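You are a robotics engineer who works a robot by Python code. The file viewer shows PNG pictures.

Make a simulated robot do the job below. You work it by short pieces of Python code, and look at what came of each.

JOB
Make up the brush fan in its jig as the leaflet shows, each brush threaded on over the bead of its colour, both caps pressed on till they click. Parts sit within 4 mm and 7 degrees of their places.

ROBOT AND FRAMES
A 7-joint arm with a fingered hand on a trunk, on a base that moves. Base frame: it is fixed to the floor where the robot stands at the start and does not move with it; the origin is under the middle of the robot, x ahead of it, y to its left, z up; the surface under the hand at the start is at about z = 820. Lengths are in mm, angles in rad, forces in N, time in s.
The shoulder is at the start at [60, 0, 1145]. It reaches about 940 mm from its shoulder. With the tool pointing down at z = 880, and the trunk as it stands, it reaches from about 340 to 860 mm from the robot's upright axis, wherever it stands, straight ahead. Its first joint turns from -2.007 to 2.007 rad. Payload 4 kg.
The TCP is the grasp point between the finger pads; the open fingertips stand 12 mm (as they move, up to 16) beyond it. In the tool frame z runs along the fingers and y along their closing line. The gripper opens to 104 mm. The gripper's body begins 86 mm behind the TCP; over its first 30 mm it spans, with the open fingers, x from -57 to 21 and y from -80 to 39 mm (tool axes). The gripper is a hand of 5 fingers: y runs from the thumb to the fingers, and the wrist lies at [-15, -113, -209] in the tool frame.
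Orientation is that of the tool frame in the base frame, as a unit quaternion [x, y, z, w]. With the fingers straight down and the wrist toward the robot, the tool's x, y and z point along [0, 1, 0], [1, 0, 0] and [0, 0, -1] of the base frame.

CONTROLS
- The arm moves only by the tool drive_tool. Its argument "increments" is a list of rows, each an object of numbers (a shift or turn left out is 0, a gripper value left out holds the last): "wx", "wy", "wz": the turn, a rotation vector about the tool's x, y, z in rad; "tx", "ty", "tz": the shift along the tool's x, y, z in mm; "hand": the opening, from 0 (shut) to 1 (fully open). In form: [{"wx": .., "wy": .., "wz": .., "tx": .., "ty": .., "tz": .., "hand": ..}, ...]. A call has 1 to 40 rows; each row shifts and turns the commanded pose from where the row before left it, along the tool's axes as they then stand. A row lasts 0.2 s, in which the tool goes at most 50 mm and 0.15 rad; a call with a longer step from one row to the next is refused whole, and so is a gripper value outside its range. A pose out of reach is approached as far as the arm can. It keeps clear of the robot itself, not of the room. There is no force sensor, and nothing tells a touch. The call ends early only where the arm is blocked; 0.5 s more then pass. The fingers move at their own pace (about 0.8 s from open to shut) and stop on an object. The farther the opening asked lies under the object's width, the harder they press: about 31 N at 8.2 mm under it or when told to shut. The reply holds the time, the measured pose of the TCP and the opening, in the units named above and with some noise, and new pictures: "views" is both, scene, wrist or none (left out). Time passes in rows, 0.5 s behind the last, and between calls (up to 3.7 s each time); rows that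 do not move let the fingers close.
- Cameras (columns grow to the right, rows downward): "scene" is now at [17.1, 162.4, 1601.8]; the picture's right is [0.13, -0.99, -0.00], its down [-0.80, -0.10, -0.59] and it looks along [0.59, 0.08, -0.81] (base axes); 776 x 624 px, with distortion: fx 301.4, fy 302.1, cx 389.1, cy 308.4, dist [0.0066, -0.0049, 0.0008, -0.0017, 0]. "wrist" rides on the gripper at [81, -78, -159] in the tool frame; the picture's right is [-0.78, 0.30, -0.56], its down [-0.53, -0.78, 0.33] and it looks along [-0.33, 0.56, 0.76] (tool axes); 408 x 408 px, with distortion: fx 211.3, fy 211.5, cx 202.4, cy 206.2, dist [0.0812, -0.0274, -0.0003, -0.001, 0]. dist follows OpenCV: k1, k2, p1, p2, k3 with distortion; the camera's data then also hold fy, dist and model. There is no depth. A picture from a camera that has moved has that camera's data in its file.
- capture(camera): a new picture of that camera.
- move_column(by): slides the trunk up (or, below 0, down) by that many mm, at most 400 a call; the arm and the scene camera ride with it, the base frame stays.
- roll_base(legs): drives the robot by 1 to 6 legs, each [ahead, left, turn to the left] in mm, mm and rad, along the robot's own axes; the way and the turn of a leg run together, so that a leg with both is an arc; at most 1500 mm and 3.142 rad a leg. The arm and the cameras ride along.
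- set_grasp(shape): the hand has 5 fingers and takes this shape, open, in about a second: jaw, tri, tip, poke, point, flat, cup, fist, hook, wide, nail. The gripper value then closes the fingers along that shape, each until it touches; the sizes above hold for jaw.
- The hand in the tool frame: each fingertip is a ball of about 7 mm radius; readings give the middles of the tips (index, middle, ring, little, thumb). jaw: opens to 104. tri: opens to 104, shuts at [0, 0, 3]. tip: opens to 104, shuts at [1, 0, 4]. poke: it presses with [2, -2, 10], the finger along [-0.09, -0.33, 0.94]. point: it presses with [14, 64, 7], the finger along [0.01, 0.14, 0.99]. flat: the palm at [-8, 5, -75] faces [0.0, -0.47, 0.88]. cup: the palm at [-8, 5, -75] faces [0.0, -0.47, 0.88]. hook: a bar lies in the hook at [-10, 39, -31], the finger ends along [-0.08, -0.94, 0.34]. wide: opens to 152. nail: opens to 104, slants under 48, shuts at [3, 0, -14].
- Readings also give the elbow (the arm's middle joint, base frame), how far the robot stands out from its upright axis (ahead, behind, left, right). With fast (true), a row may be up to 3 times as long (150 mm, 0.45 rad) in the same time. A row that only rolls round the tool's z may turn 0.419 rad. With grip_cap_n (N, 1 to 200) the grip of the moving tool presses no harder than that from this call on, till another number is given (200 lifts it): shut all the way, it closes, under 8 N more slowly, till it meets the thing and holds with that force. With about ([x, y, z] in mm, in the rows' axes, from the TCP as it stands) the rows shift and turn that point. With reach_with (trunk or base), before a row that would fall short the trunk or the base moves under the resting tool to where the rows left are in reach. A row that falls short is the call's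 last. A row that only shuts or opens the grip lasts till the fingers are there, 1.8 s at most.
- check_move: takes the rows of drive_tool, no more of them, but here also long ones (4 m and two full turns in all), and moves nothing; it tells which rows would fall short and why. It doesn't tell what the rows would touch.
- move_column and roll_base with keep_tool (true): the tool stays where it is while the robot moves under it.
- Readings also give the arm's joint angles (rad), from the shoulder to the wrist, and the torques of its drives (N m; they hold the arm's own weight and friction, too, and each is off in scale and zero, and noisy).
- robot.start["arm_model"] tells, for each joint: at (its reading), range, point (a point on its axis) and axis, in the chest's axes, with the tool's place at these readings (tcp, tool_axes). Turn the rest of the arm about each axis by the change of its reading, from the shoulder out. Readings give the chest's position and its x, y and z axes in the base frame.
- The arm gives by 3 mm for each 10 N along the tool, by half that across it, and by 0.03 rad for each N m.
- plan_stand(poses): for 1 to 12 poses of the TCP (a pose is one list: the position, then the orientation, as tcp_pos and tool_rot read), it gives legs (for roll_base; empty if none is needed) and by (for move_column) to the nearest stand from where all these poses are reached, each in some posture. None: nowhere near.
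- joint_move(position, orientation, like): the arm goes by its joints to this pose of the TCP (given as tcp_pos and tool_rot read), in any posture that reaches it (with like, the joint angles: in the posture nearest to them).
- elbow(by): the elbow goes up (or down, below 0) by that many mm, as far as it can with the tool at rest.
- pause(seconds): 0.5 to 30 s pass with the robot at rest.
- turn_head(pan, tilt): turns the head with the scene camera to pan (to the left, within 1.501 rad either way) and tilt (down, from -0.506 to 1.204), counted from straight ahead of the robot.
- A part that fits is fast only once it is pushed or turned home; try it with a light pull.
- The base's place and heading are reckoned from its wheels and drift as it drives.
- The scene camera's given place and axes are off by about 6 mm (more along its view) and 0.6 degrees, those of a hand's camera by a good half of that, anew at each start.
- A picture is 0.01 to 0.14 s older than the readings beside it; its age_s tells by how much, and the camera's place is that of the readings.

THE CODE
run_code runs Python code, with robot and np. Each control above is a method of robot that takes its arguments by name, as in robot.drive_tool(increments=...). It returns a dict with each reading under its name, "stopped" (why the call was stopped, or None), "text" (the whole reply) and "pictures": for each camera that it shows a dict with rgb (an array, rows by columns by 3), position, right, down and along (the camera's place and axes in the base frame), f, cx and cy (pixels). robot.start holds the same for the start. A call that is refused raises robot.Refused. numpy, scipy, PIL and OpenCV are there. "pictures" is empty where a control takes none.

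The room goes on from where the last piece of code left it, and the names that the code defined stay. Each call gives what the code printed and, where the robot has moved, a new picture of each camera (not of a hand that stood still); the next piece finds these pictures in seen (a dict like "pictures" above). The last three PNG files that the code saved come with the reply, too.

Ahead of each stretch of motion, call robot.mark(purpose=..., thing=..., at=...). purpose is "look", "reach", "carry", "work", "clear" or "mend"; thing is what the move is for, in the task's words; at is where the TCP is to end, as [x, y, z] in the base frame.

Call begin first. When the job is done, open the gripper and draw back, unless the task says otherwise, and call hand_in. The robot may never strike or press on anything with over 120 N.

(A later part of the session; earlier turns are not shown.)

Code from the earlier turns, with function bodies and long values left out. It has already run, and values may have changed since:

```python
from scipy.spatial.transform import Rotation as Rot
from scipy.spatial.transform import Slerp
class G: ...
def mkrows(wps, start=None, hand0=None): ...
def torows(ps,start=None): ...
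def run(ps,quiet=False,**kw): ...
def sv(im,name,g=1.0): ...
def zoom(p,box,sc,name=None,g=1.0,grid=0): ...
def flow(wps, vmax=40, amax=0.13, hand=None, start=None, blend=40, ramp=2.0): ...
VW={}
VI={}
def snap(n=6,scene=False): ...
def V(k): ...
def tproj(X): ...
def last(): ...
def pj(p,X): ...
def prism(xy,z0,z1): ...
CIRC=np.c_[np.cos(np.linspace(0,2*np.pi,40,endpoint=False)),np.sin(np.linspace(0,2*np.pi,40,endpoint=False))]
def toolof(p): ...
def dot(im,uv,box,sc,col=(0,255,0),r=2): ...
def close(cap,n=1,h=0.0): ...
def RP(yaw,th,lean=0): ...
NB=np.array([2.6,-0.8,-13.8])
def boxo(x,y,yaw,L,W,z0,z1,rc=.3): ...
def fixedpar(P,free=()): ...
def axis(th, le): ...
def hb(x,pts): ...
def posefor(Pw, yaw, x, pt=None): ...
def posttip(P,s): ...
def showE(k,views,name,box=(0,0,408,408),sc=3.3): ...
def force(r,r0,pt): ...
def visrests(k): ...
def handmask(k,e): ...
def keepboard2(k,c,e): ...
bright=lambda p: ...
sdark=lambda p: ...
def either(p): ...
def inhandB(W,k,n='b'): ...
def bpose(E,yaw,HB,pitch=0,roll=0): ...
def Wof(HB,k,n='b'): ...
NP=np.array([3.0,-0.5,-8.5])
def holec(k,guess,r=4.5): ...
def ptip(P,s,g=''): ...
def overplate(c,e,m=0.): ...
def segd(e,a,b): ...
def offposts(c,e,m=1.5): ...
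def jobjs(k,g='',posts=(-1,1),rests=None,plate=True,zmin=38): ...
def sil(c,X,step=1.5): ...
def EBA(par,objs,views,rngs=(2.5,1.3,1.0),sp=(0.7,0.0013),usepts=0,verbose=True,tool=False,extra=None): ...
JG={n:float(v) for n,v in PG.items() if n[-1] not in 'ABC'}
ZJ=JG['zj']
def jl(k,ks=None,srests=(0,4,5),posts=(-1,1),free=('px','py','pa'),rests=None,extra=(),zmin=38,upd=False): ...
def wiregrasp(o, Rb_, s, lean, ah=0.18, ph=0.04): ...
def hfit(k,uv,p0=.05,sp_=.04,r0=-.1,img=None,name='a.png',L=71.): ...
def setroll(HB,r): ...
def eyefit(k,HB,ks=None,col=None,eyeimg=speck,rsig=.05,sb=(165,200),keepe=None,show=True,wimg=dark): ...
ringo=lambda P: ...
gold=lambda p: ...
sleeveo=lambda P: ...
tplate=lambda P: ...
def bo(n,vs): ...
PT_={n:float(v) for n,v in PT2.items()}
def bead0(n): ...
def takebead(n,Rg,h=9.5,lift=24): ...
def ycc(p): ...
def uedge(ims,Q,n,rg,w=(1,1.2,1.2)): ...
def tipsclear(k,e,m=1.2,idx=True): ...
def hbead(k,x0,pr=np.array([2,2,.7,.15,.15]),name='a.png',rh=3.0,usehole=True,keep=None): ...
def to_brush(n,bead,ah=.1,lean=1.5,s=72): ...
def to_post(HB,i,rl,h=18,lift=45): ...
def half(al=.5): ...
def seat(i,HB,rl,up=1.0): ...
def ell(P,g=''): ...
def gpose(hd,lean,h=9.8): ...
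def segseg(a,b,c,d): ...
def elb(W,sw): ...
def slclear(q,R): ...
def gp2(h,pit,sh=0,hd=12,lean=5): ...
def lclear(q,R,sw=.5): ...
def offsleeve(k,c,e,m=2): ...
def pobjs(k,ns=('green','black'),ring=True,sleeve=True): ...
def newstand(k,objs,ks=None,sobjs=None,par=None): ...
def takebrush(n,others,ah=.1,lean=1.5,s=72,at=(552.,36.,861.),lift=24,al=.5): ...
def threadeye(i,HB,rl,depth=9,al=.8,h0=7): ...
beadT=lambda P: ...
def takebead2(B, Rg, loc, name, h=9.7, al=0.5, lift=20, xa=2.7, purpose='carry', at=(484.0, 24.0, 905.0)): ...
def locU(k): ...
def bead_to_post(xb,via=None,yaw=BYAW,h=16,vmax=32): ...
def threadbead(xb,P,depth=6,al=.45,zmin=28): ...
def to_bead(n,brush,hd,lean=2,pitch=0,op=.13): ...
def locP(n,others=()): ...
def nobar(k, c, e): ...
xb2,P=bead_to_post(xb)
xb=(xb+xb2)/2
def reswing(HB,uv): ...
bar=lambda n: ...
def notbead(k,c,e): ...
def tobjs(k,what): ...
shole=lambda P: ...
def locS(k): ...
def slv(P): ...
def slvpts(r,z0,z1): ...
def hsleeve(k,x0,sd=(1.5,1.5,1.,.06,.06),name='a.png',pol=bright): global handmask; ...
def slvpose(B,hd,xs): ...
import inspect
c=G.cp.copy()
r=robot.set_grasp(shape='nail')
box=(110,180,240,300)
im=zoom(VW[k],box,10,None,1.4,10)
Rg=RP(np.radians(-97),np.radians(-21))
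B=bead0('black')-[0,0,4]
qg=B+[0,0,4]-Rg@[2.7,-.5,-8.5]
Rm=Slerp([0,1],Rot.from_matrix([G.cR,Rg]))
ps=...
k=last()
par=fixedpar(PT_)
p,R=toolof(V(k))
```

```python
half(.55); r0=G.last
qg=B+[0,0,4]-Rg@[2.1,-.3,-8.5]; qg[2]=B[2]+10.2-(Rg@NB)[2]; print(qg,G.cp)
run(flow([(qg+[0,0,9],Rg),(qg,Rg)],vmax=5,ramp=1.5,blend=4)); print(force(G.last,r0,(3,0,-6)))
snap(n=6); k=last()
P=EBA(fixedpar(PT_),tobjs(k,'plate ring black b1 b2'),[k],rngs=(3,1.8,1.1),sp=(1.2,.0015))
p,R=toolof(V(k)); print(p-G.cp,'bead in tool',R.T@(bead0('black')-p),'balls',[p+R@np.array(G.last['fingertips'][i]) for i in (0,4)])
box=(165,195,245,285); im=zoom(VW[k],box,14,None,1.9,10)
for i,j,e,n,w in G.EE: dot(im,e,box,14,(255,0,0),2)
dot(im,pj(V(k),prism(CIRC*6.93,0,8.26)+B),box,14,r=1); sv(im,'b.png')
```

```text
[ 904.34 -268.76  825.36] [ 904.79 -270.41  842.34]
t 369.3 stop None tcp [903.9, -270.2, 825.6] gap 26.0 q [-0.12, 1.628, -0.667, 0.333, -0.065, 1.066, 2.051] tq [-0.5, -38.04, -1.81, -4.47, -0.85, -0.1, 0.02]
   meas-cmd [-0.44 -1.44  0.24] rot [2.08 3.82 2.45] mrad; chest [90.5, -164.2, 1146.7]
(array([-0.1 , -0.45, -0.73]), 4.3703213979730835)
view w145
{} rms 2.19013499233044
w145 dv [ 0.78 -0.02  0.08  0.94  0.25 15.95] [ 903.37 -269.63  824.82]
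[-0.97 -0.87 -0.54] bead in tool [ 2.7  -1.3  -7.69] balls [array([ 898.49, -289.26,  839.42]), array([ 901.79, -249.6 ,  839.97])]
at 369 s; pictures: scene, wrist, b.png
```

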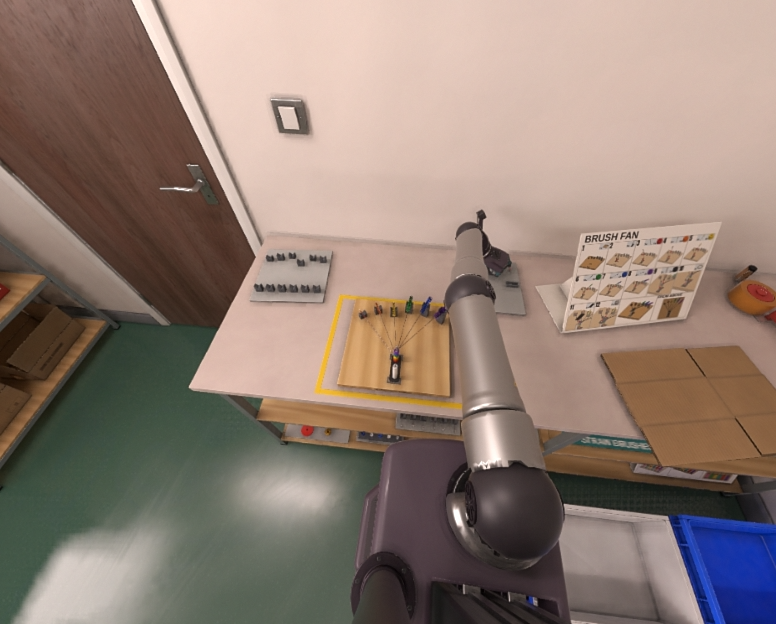

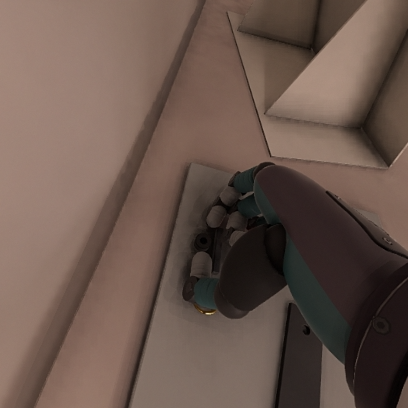

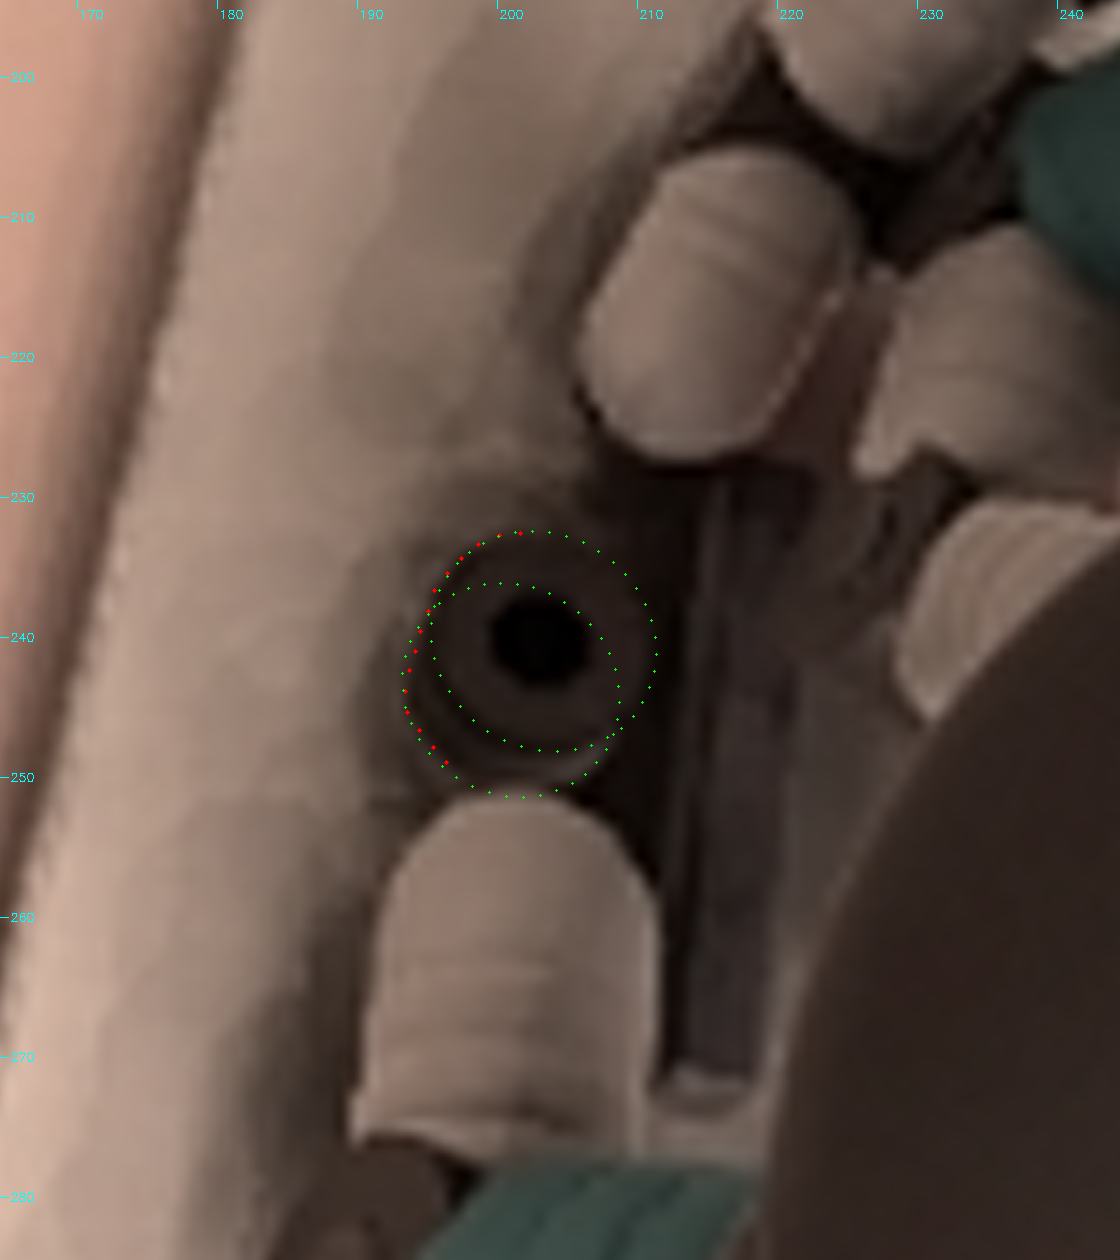

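```python
prev=None
for i,(cp,cR,r) in enumerate(G.log):
    g=r.get('finger_gap'); ft=r.get('fingertips')
    if ft and g is not None and 3.5<g<16 and ft[0][2]<-8 and ft[1][2]<-30:
        print(i,round(r['time'],0) if 'time' in r else '',cp.round(0),'tilt %.0f'%np.degrees(np.arcsin(cR[2,0])),g,ft[0],ft[4])
print(xb if 'xb' in globals() else None, xb2 if 'xb2' in globals() else None)
```

```text
23  [ 893. -308.  826.] tilt -35 11.3 [2.7, 10.5, -13.8] [1.5, -14.3, -14.8]
24  [ 895. -307.  851.] tilt -35 9.0 [4.4, 10.8, -13.5] [3.3, -14.4, -15.0]
25  [490.   7. 957.] tilt -33 7.2 [4.1, 8.7, -13.3] [3.0, -14.0, -14.1]
26  [480.  16. 923.] tilt -19 7.2 [4.1, 8.7, -13.3] [3.0, -14.0, -14.1]
27  [480.  16. 904.] tilt -19 7.2 [4.1, 8.7, -13.3] [3.0, -14.0, -14.1]
34  [723. 477. 849.] tilt -0 15.2 [2.2, 13.0, -14.2] [1.6, -16.0, -15.3]
35  [722. 477. 832.] tilt 0 12.3 [3.2, 14.6, -13.2] [1.7, -13.3, -15.9]
44  [ 715. -210.  825.] tilt -3 8.0 [4.3, 9.9, -12.6] [3.3, -13.1, -15.3]
45  [ 715. -210.  849.] tilt -3 7.6 [4.3, 9.9, -12.6] [3.3, -13.1, -15.3]
46  [486.  22. 927.] tilt 3 7.6 [4.3, 9.9, -12.6] [3.3, -13.1, -15.3]
47  [485.  24. 905.] tilt 1 7.3 [4.3, 9.9, -12.6] [3.3, -13.1, -15.3]
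49  [738. 321. 850.] tilt 3 13.6 [2.5, 14.5, -14.7] [1.7, -14.1, -15.1]
50  [737. 321. 836.] tilt 3 13.6 [2.5, 14.5, -14.7] [1.7, -14.1, -15.1]
59  [ 902. -192.  825.] tilt -2 8.6 [3.5, 10.0, -14.2] [2.4, -13.7, -15.5]
60  [ 902. -192.  849.] tilt -2 6.3 [3.8, 8.8, -13.5] [3.2, -14.2, -15.2]
61  [487.  23. 927.] tilt -4 6.2 [3.8, 8.8, -13.5] [3.2, -14.2, -15.2]
62  [487.  22. 906.] tilt -4 6.1 [3.8, 8.8, -13.5] [2.5, -12.3, -14.9]
64  [729. 397. 850.] tilt 1 13.2 [2.7, 13.3, -14.1] [2.7, -15.4, -14.8]
65  [730. 397. 836.] tilt 1 13.2 [2.7, 13.3, -14.1] [2.7, -15.4, -14.8]
75  [ 921. -345.  825.] tilt -0 7.1 [4.6, 9.9, -13.6] [2.8, -14.6, -15.4]
76  [ 922. -347.  843.] tilt -2 6.7 [4.6, 9.9, -13.6] [2.8, -14.6, -15.4]
77  [ 923. -351.  906.] tilt -12 6.7 [4.6, 9.9, -13.6] [2.8, -14.6, -15.4]
78  [485.  24. 926.] tilt 2 6.9 [4.6, 9.9, -13.6] [1.9, -13.0, -15.3]
79  [485.  24. 905.] tilt 2 6.3 [4.1, 8.9, -12.4] [3.7, -14.5, -14.5]
81  [732. 148. 932.] tilt -1 12.7 [2.3, 14.6, -13.1] [2.6, -13.4, -14.9]
82  [723. 513. 850.] tilt -1 12.7 [2.3, 14.6, -13.1] [2.6, -13.4, -14.9]
83  [723. 508. 837.] tilt -1 12.7 [2.3, 14.6, -13.1] [2.6, -13.4, -14.9]
93  [ 724. -262.  825.] tilt 0 5.6 [4.1, 8.9, -11.9] [3.0, -13.6, -14.8]
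94  [ 724. -262.  849.] tilt 0 5.1 [4.1, 8.9, -11.9] [3.0, -13.6, -14.8]
101  [ 506. -295.  818.] tilt -0 8.0 [4.3, 9.8, -12.7] [3.0, -14.0, -14.6]
102  [ 506. -295.  838.] tilt -0 7.5 [4.3, 9.8, -12.7] [3.0, -14.0, -14.6]
103  [483.  24. 925.] tilt 0 7.5 [4.3, 9.8, -12.7] [3.0, -14.0, -14.6]
104  [483.  23. 918.] tilt 1 7.5 [4.3, 9.8, -12.7] [3.0, -14.0, -14.6]
105  [484.  23. 903.] tilt 1 6.7 [2.6, 9.7, -12.4] [3.0, -14.0, -14.6]
107  [739. 360. 850.] tilt 1 12.6 [3.0, 14.4, -13.0] [2.3, -13.7, -15.3]
108  [739. 360. 836.] tilt 1 12.6 [3.0, 14.4, -13.0] [2.3, -13.7, -15.3]
115  [556.  -7. 881.] tilt -1 13.7 [2.8, 14.8, -12.9] [1.7, -14.9, -14.8]
118  [ 714. -302.  825.] tilt 0 7.6 [2.3, 10.3, -12.8] [3.9, -14.2, -15.4]
119  [ 714. -302.  845.] tilt 0 7.2 [2.3, 10.3, -12.8] [3.9, -14.2, -15.4]
120  [485.  23. 926.] tilt 1 7.0 [2.3, 10.3, -12.8] [3.9, -14.2, -15.4]
121  [485.  23. 904.] tilt 1 7.1 [2.3, 10.3, -12.8] [2.1, -12.8, -16.6]
123  [734. 436. 850.] tilt 1 13.2 [3.3, 13.6, -13.5] [3.2, -13.9, -15.6]
124  [734. 436. 836.] tilt 1 13.2 [3.3, 13.6, -13.5] [3.2, -13.9, -15.6]
132  [547. -26. 891.] tilt 3 13.0 [2.6, 14.1, -13.2] [2.3, -15.3, -14.3]
136  [ 886. -333.  881.] tilt -0 5.8 [4.8, 8.6, -13.3] [3.1, -13.1, -16.1]
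138  [ 887. -329.  919.] tilt -0 15.0 [2.3, 15.0, -13.2] [1.3, -16.4, -15.0]
[ 3.73 -2.25 -7.71 -0.02  0.01] [ 3.85 -2.51 -7.67 -0.04 -0.03]
at 369 s; pictures: none, as the robot has not moved
```

```python
c=G.cp+[1.2,0,-.5]
run([(c,G.cR,.24)],quiet=True)
close(4)
print(G.last['finger_gap'])
robot.mark(purpose='carry',thing='black bead',at=[484.,24.,905.])
run(flow([(G.cp+[0,0,20],None)],vmax=8,ramp=1.5)); print(G.last['fingertips'][::4])
snap(n=8); k=last(); zoom(VW[k],(165,195,245,285),12,'b.png',2,10)
```

```text
t 371.6 stop None tcp [904.2, -270.2, 826.1] gap 7.4 q [-0.113, 1.635, -0.667, 0.309, -0.065, 1.08, 2.049] tq [0.05, -35.29, -1.46, -4.52, -0.65, 0.09, -0.08]
   meas-cmd [-1.34 -1.44  1.24] rot [2.08 3.82 2.45] mrad; chest [90.4, -164.2, 1146.7]
[[2.6, 10.0, -12.2], [-9.1, -4.0, -52.3], [-25.6, -7.6, -61.2], [-35.4, -8.5, -66.6], [2.7, -14.2, -14.4]]
7.4
t 373.1 stop None tcp [905.2, -269.6, 845.2] gap 7.4 q [-0.127, 1.588, -0.663, 0.358, -0.063, 1.075, 2.03] tq [-0.57, -38.11, -1.88, -4.57, -0.82, -0.14, -0.06]
   meas-cmd [-0.34 -0.84  0.34] rot [2.08 3.82 2.45] mrad; chest [90.6, -164.2, 1146.7]
[[2.6, 10.0, -12.2], [2.7, -14.2, -14.4]]
view w146
at 373 s; pictures: scene, wrist, b.png
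```

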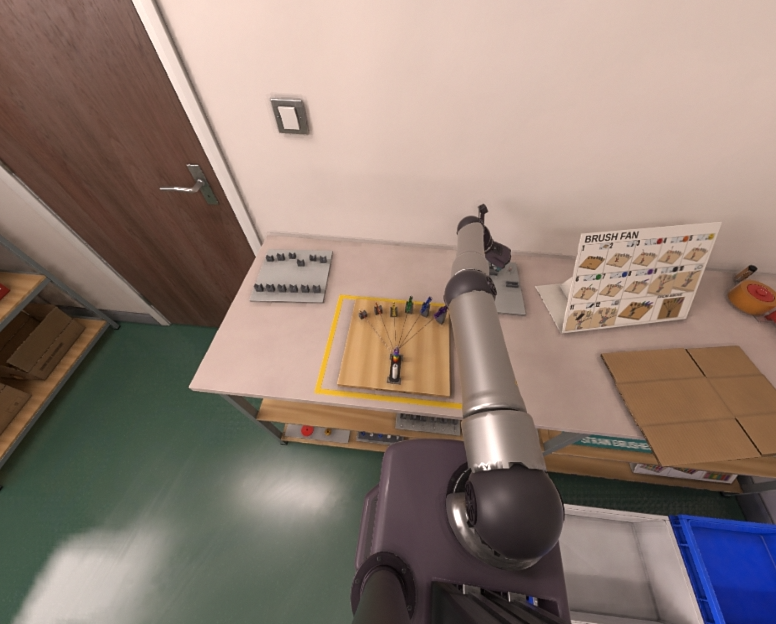

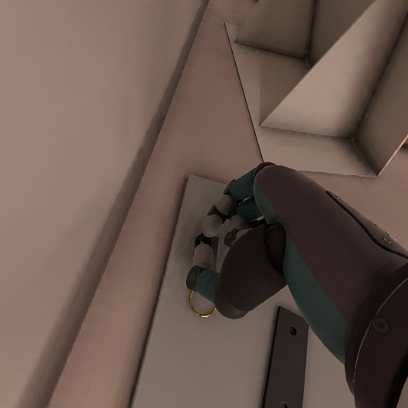

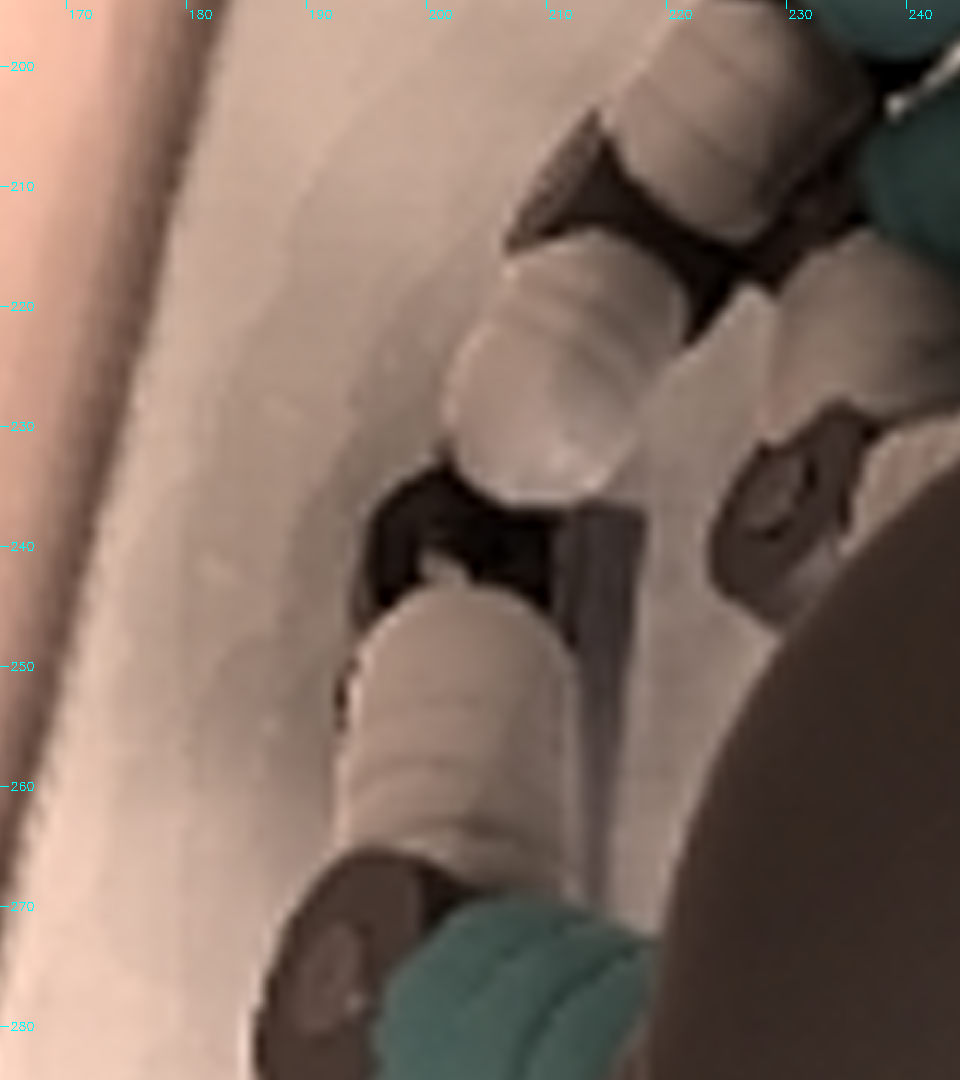

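```python
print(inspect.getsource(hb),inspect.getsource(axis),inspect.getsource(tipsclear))
xb=hbead(k,[2.4,-2.2,-7.7,np.radians(-21),0],keep=lambda e:e[:,0]<204)
box=(185,222,225,262); im=zoom(VW[k],box,24,None,3.5,5)
x=xb
for z in (4,-4): dot(im,tproj(hb(x,np.c_[CIRC*3,np.full(len(CIRC),z)])),box,24,(0,255,0) if z>0 else (255,0,0),r=2)
sv(im,'b.png')
```

```text
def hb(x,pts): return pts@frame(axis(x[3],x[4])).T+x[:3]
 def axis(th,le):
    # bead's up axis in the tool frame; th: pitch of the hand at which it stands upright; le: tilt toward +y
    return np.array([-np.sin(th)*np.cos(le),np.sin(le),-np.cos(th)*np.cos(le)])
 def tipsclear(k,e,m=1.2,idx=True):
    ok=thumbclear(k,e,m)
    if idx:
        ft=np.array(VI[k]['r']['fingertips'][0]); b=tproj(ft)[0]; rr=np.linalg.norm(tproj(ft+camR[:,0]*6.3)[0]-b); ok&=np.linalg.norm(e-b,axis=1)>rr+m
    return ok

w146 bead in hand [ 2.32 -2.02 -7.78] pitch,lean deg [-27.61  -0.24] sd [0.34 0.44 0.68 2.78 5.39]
at 373 s; pictures: a.png, b.png
```

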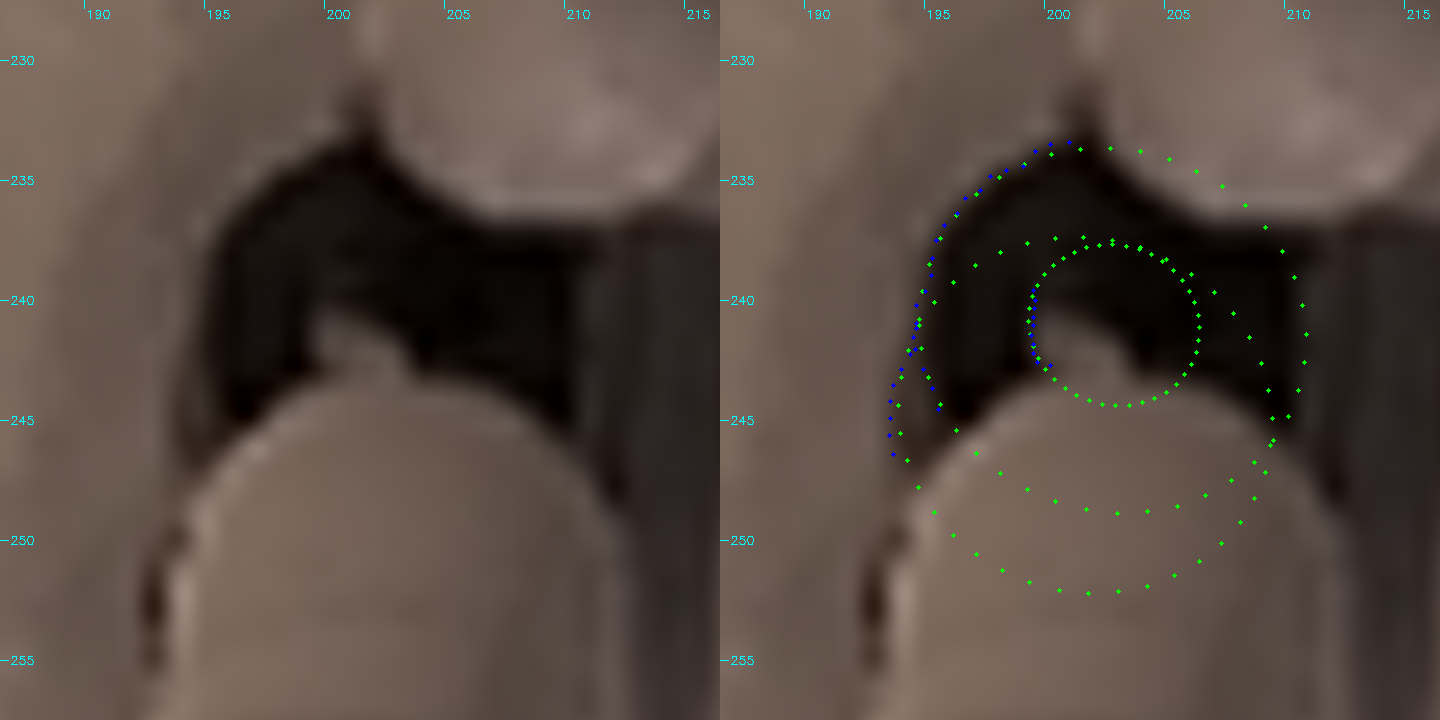

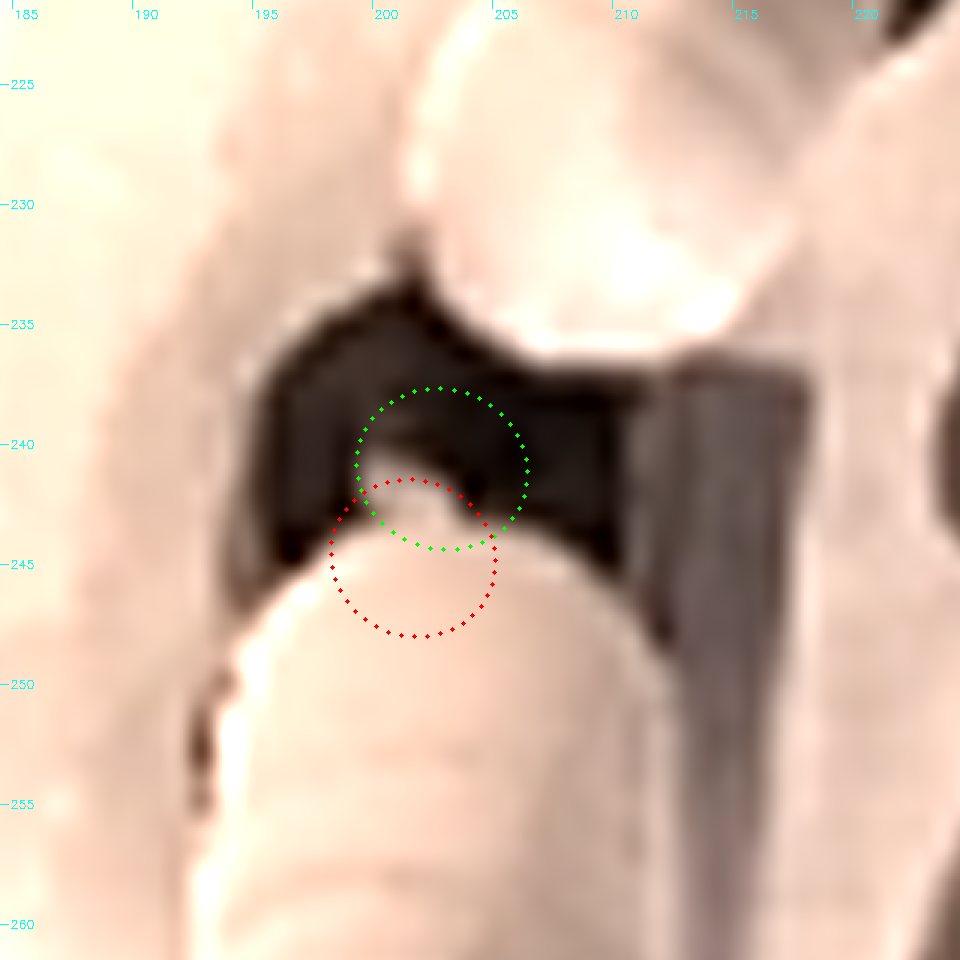

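```python
xb=np.array([2.3,-2.,-7.8,np.radians(-22),np.radians(-1)])
half(.6); PFn=posttip(JG,1); q,Rq=posefor(PFn+[0,0,16],np.radians(-50),xb); p0=G.cp.copy(); R0_=G.cR.copy(); Rm=Slerp([0,1],Rot.from_matrix([R0_,Rq]))
ps=flow([(p0+[-25,12,50],R0_),(np.r_[p0[:2]+(q-p0)[:2]*.35,950],Rm(.3).as_matrix()),(q+np.r_[(p0-q)[:2]/np.linalg.norm((p0-q)[:2])*50,26],Rq),(q,Rq)],vmax=30,blend=28,ramp=3)
t=robot.check_move(increments=torows(ps))['text']; print(q,t); assert t.startswith('every')
run(ps); snap(n=8,scene=True); k=last(); print(G.last['fingertips'][::4])
xb2=hbead(k,xb); c=tproj(xb2[:3])[0]; VI[k]['mask']=[(c,c,12)]
zoom(VW[k],(110,170,260,320),9,'b.png',1.4,10)
```

```text
[481.99  22.76 925.54] every row is in reach
fingertips at the last pose, as now bent (base frame): [[490.0, 14.0, 938.0], [461.0, 7.0, 972.0], [446.0, -2.0, 973.0], [436.0, -9.0, 974.0], [474.0, 32.0, 940.0]]
t 378.0 stop None tcp [482.9, 23.3, 925.4] gap 7.4 q [-1.693, 0.85, -0.988, 2.286, -0.197, 0.141, 2.18] tq [0.39, -17.37, -3.03, -1.35, -0.2, 0.09, -0.08]
   meas-cmd [ 0.91  0.54 -0.14] rot [ -2.98   0.61 -11.65] mrad; chest [88.7, -165.2, 1146.3]
view w147
[[2.6, 10.0, -12.2], [1.9, -13.1, -14.4]]
w147 bead in hand [ 2.88 -2.2  -7.79] pitch,lean deg [-19.78  -2.09] sd [0.35 0.42 0.65 2.96 4.93]
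at 378 s; pictures: scene, wrist, a.png, b.png
```

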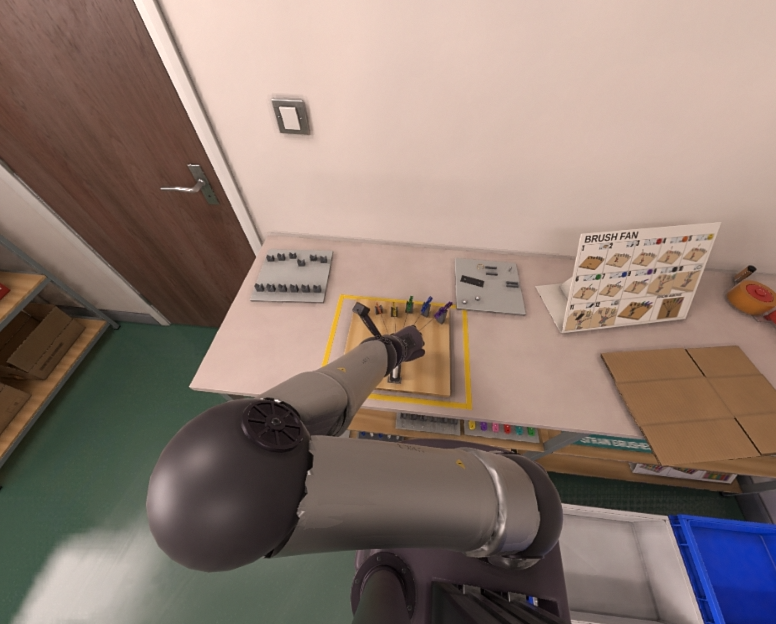

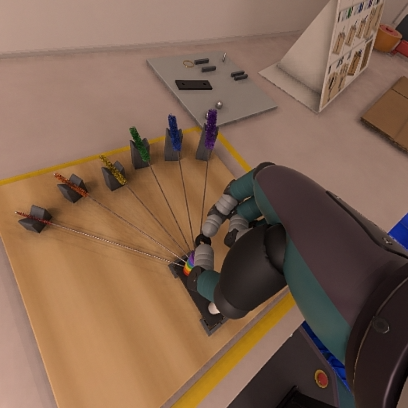

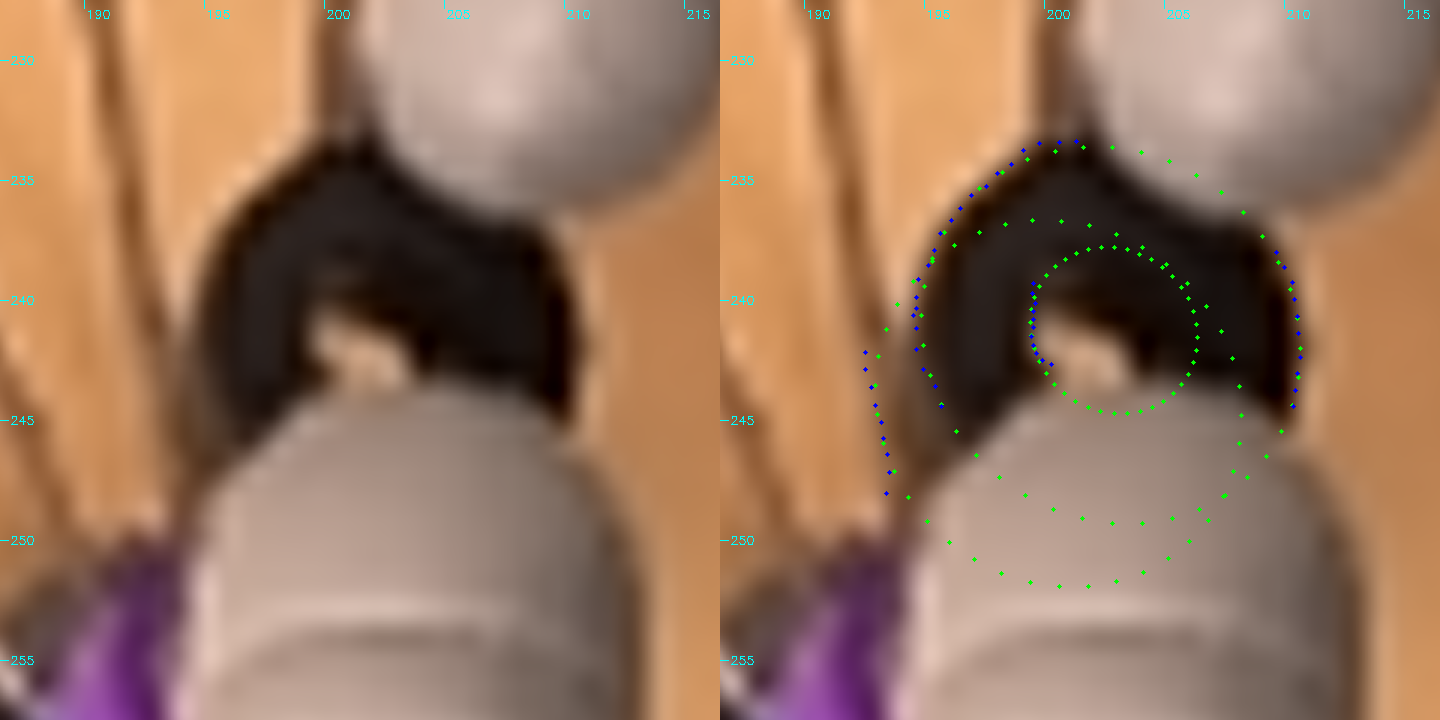

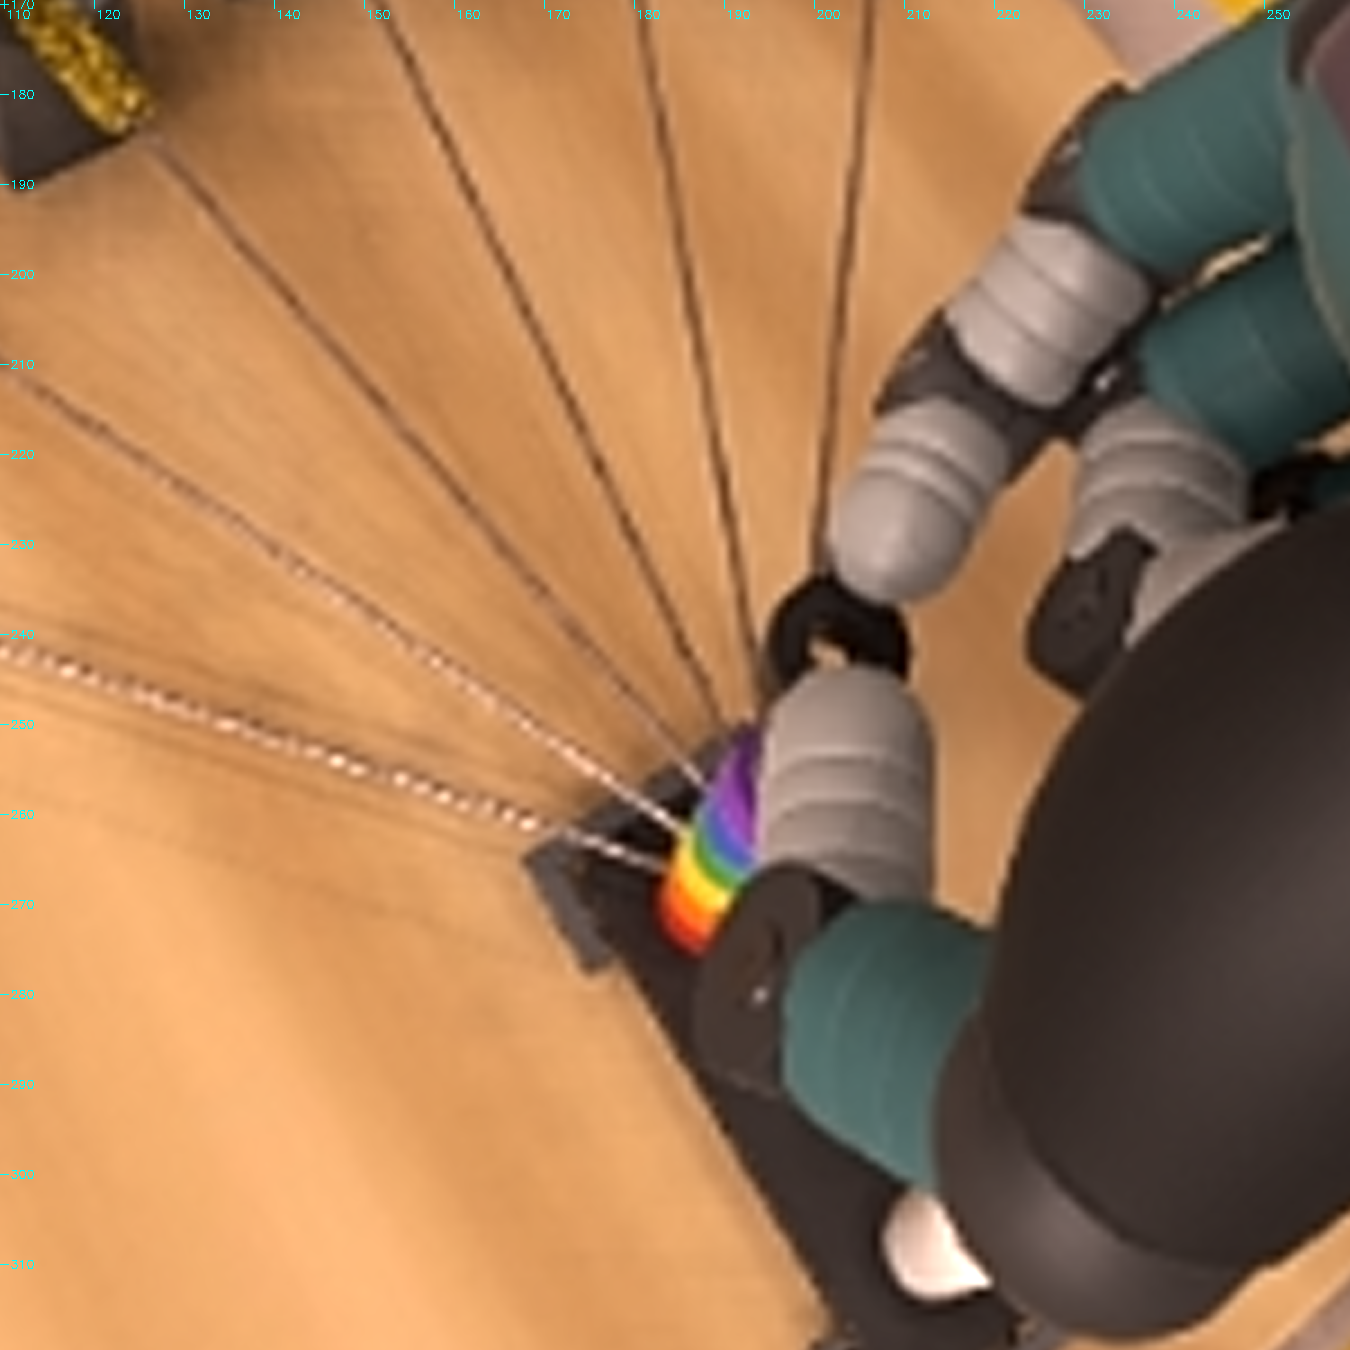

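```python
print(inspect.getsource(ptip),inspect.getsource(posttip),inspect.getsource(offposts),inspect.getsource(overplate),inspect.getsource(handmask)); print({a:round(float(b),3) for a,b in JG.items()})
P=jl(k,rests=(0,1,2,3,4,5),posts=(),free=()); showE(k,[k],'a.png')
p,R=toolof(V(k)); print('bead',p+R@xb2[:3])
box=(160,235,230,325); im=zoom(VW[k],box,13,None,1.5,10); pf_=posttip(JG,1)
for z in (842.85,898.): dot(im,pj(V(k),np.c_[CIRC*6.93,np.zeros(len(CIRC))]+[pf_[0],pf_[1],z]),box,13,r=1)
dot(im,pj(V(k),np.c_[CIRC*5.85,np.zeros(len(CIRC))]+[430.2,22.3,842.85]),box,13,r=1)
dot(im,pj(V(k),boxo(JG['px'],JG['py'],JG['pa'],78,JG['pW'],ZJ,ZJ+3,rc=5)),box,13,(255,0,0),r=2)
sv(im,'b.png')
```

```text
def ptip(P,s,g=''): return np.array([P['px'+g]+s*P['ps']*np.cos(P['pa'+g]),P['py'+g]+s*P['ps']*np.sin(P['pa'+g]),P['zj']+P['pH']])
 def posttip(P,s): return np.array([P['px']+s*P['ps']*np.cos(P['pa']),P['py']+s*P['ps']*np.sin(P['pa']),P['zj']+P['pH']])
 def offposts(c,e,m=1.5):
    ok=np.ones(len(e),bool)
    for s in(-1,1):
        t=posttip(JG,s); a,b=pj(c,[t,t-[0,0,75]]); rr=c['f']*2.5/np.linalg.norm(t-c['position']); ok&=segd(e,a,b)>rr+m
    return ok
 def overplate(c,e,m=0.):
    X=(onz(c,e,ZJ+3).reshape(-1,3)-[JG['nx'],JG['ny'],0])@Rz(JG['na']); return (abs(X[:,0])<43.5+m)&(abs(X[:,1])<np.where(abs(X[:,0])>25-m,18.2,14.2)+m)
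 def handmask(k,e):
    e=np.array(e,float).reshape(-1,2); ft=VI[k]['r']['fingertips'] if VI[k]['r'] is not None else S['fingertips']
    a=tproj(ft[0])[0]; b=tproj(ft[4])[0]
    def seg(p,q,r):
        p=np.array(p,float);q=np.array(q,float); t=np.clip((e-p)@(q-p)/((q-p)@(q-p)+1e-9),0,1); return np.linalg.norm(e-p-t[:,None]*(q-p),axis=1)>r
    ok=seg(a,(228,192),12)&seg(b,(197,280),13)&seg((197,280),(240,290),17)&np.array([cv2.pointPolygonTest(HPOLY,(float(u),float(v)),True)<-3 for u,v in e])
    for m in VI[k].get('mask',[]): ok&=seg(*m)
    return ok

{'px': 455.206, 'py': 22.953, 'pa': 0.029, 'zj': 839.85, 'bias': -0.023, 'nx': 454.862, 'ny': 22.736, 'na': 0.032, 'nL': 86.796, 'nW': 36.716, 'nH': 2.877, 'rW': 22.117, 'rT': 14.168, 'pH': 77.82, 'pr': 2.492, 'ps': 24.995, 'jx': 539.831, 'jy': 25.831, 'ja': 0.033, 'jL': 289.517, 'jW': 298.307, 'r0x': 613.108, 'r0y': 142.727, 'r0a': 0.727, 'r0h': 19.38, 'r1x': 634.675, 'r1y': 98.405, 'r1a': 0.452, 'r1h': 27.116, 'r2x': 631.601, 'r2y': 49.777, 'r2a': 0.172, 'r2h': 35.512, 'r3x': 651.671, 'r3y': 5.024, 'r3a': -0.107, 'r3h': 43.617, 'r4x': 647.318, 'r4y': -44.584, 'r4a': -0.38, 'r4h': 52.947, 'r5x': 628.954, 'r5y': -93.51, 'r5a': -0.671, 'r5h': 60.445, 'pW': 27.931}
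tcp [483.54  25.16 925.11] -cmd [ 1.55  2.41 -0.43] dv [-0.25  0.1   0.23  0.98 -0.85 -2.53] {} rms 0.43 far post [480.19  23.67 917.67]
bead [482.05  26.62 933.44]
at 378 s; pictures: a.png, b.png
```

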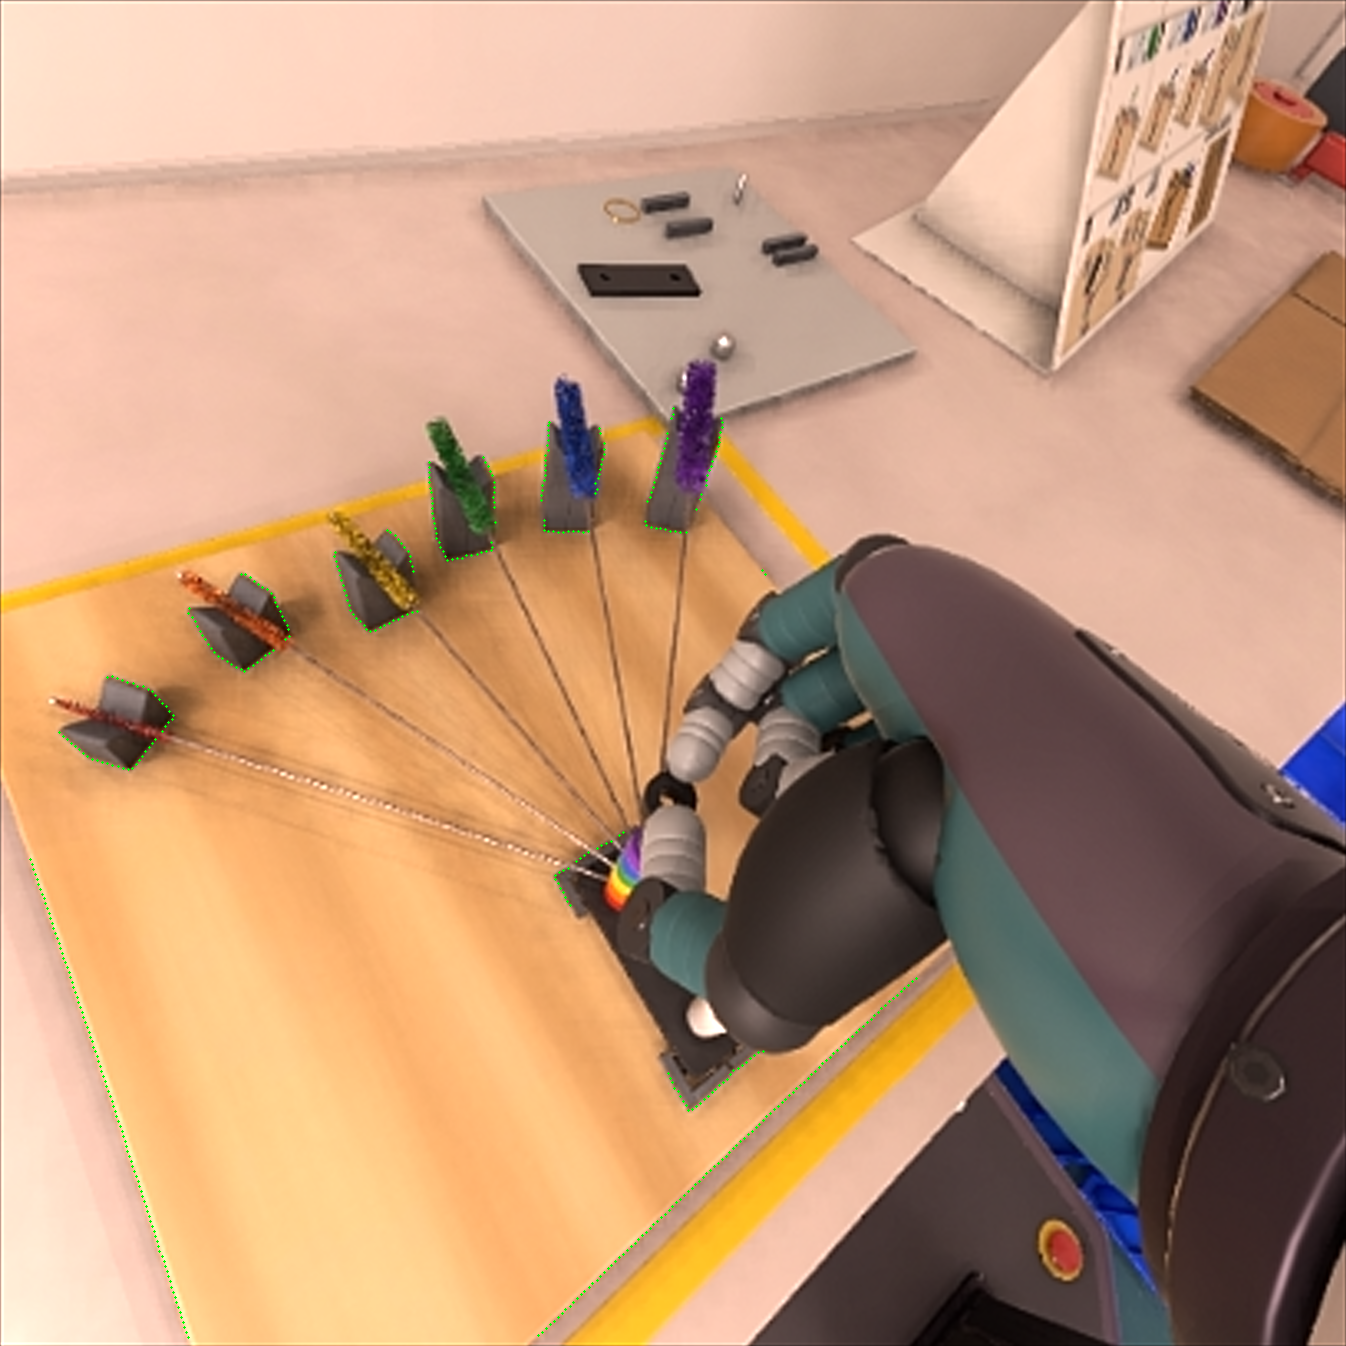

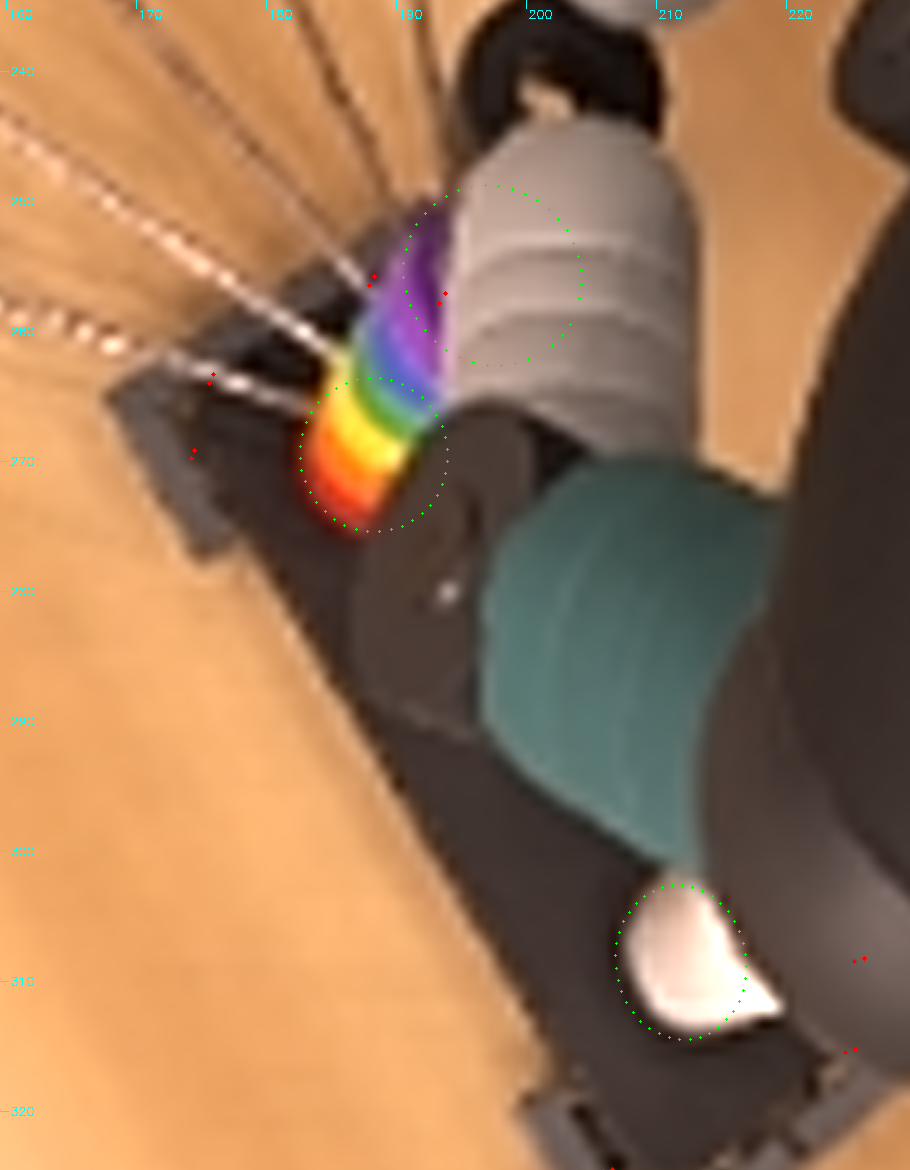

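```python
xb=np.array([2.7,-2.1,-7.8,np.radians(-21.5),np.radians(-1.5)])
PF_=np.array([480.25,23.4,917.67]); half(.55); r0=G.last; Ra=G.cR; qa=PF_+[0,0,8.8]-Ra@xb[:3]
run(mkrows([(qa,Ra,None,4)])); snap(n=6); k=last(); c=tproj(xb[:3])[0]; VI[k]['mask']=[(c,c,12)]
P=jl(k,rests=(0,1,2,3,4,5),posts=(),free=()); p,R=toolof(V(k)); b=p+R@xb[:3]; e=(PF_-b)[:2]; print('bead',b,'err',e,'axis',R@axis(xb[3],xb[4]))
zoom(VW[k],(175,215,230,285),16,'b.png',1.6,10)
```

```text
t 379.5 stop None tcp [483.5, 21.0, 918.2] gap 7.4 q [-1.677, 0.873, -0.972, 2.288, -0.188, 0.115, 2.183] tq [0.4, -16.29, -3.06, -1.33, -0.15, -0.04, -0.07]
   meas-cmd [ 1.68 -1.15  0.01] rot [-1.15  0.5  -5.55] mrad; chest [88.8, -165.1, 1146.3]
view w148
tcp [483.96  22.82 917.9 ] -cmd [ 2.14  0.67 -0.29] dv [ 0.88  1.11  0.73  0.46 -1.44 -2.83] {} rms 0.43 far post [480.19  23.67 917.67]
bead [482.4   24.09 926.18] err [-2.15 -0.69] axis [-0.01  0.01  1.  ]
at 380 s; pictures: scene, wrist, b.png
```

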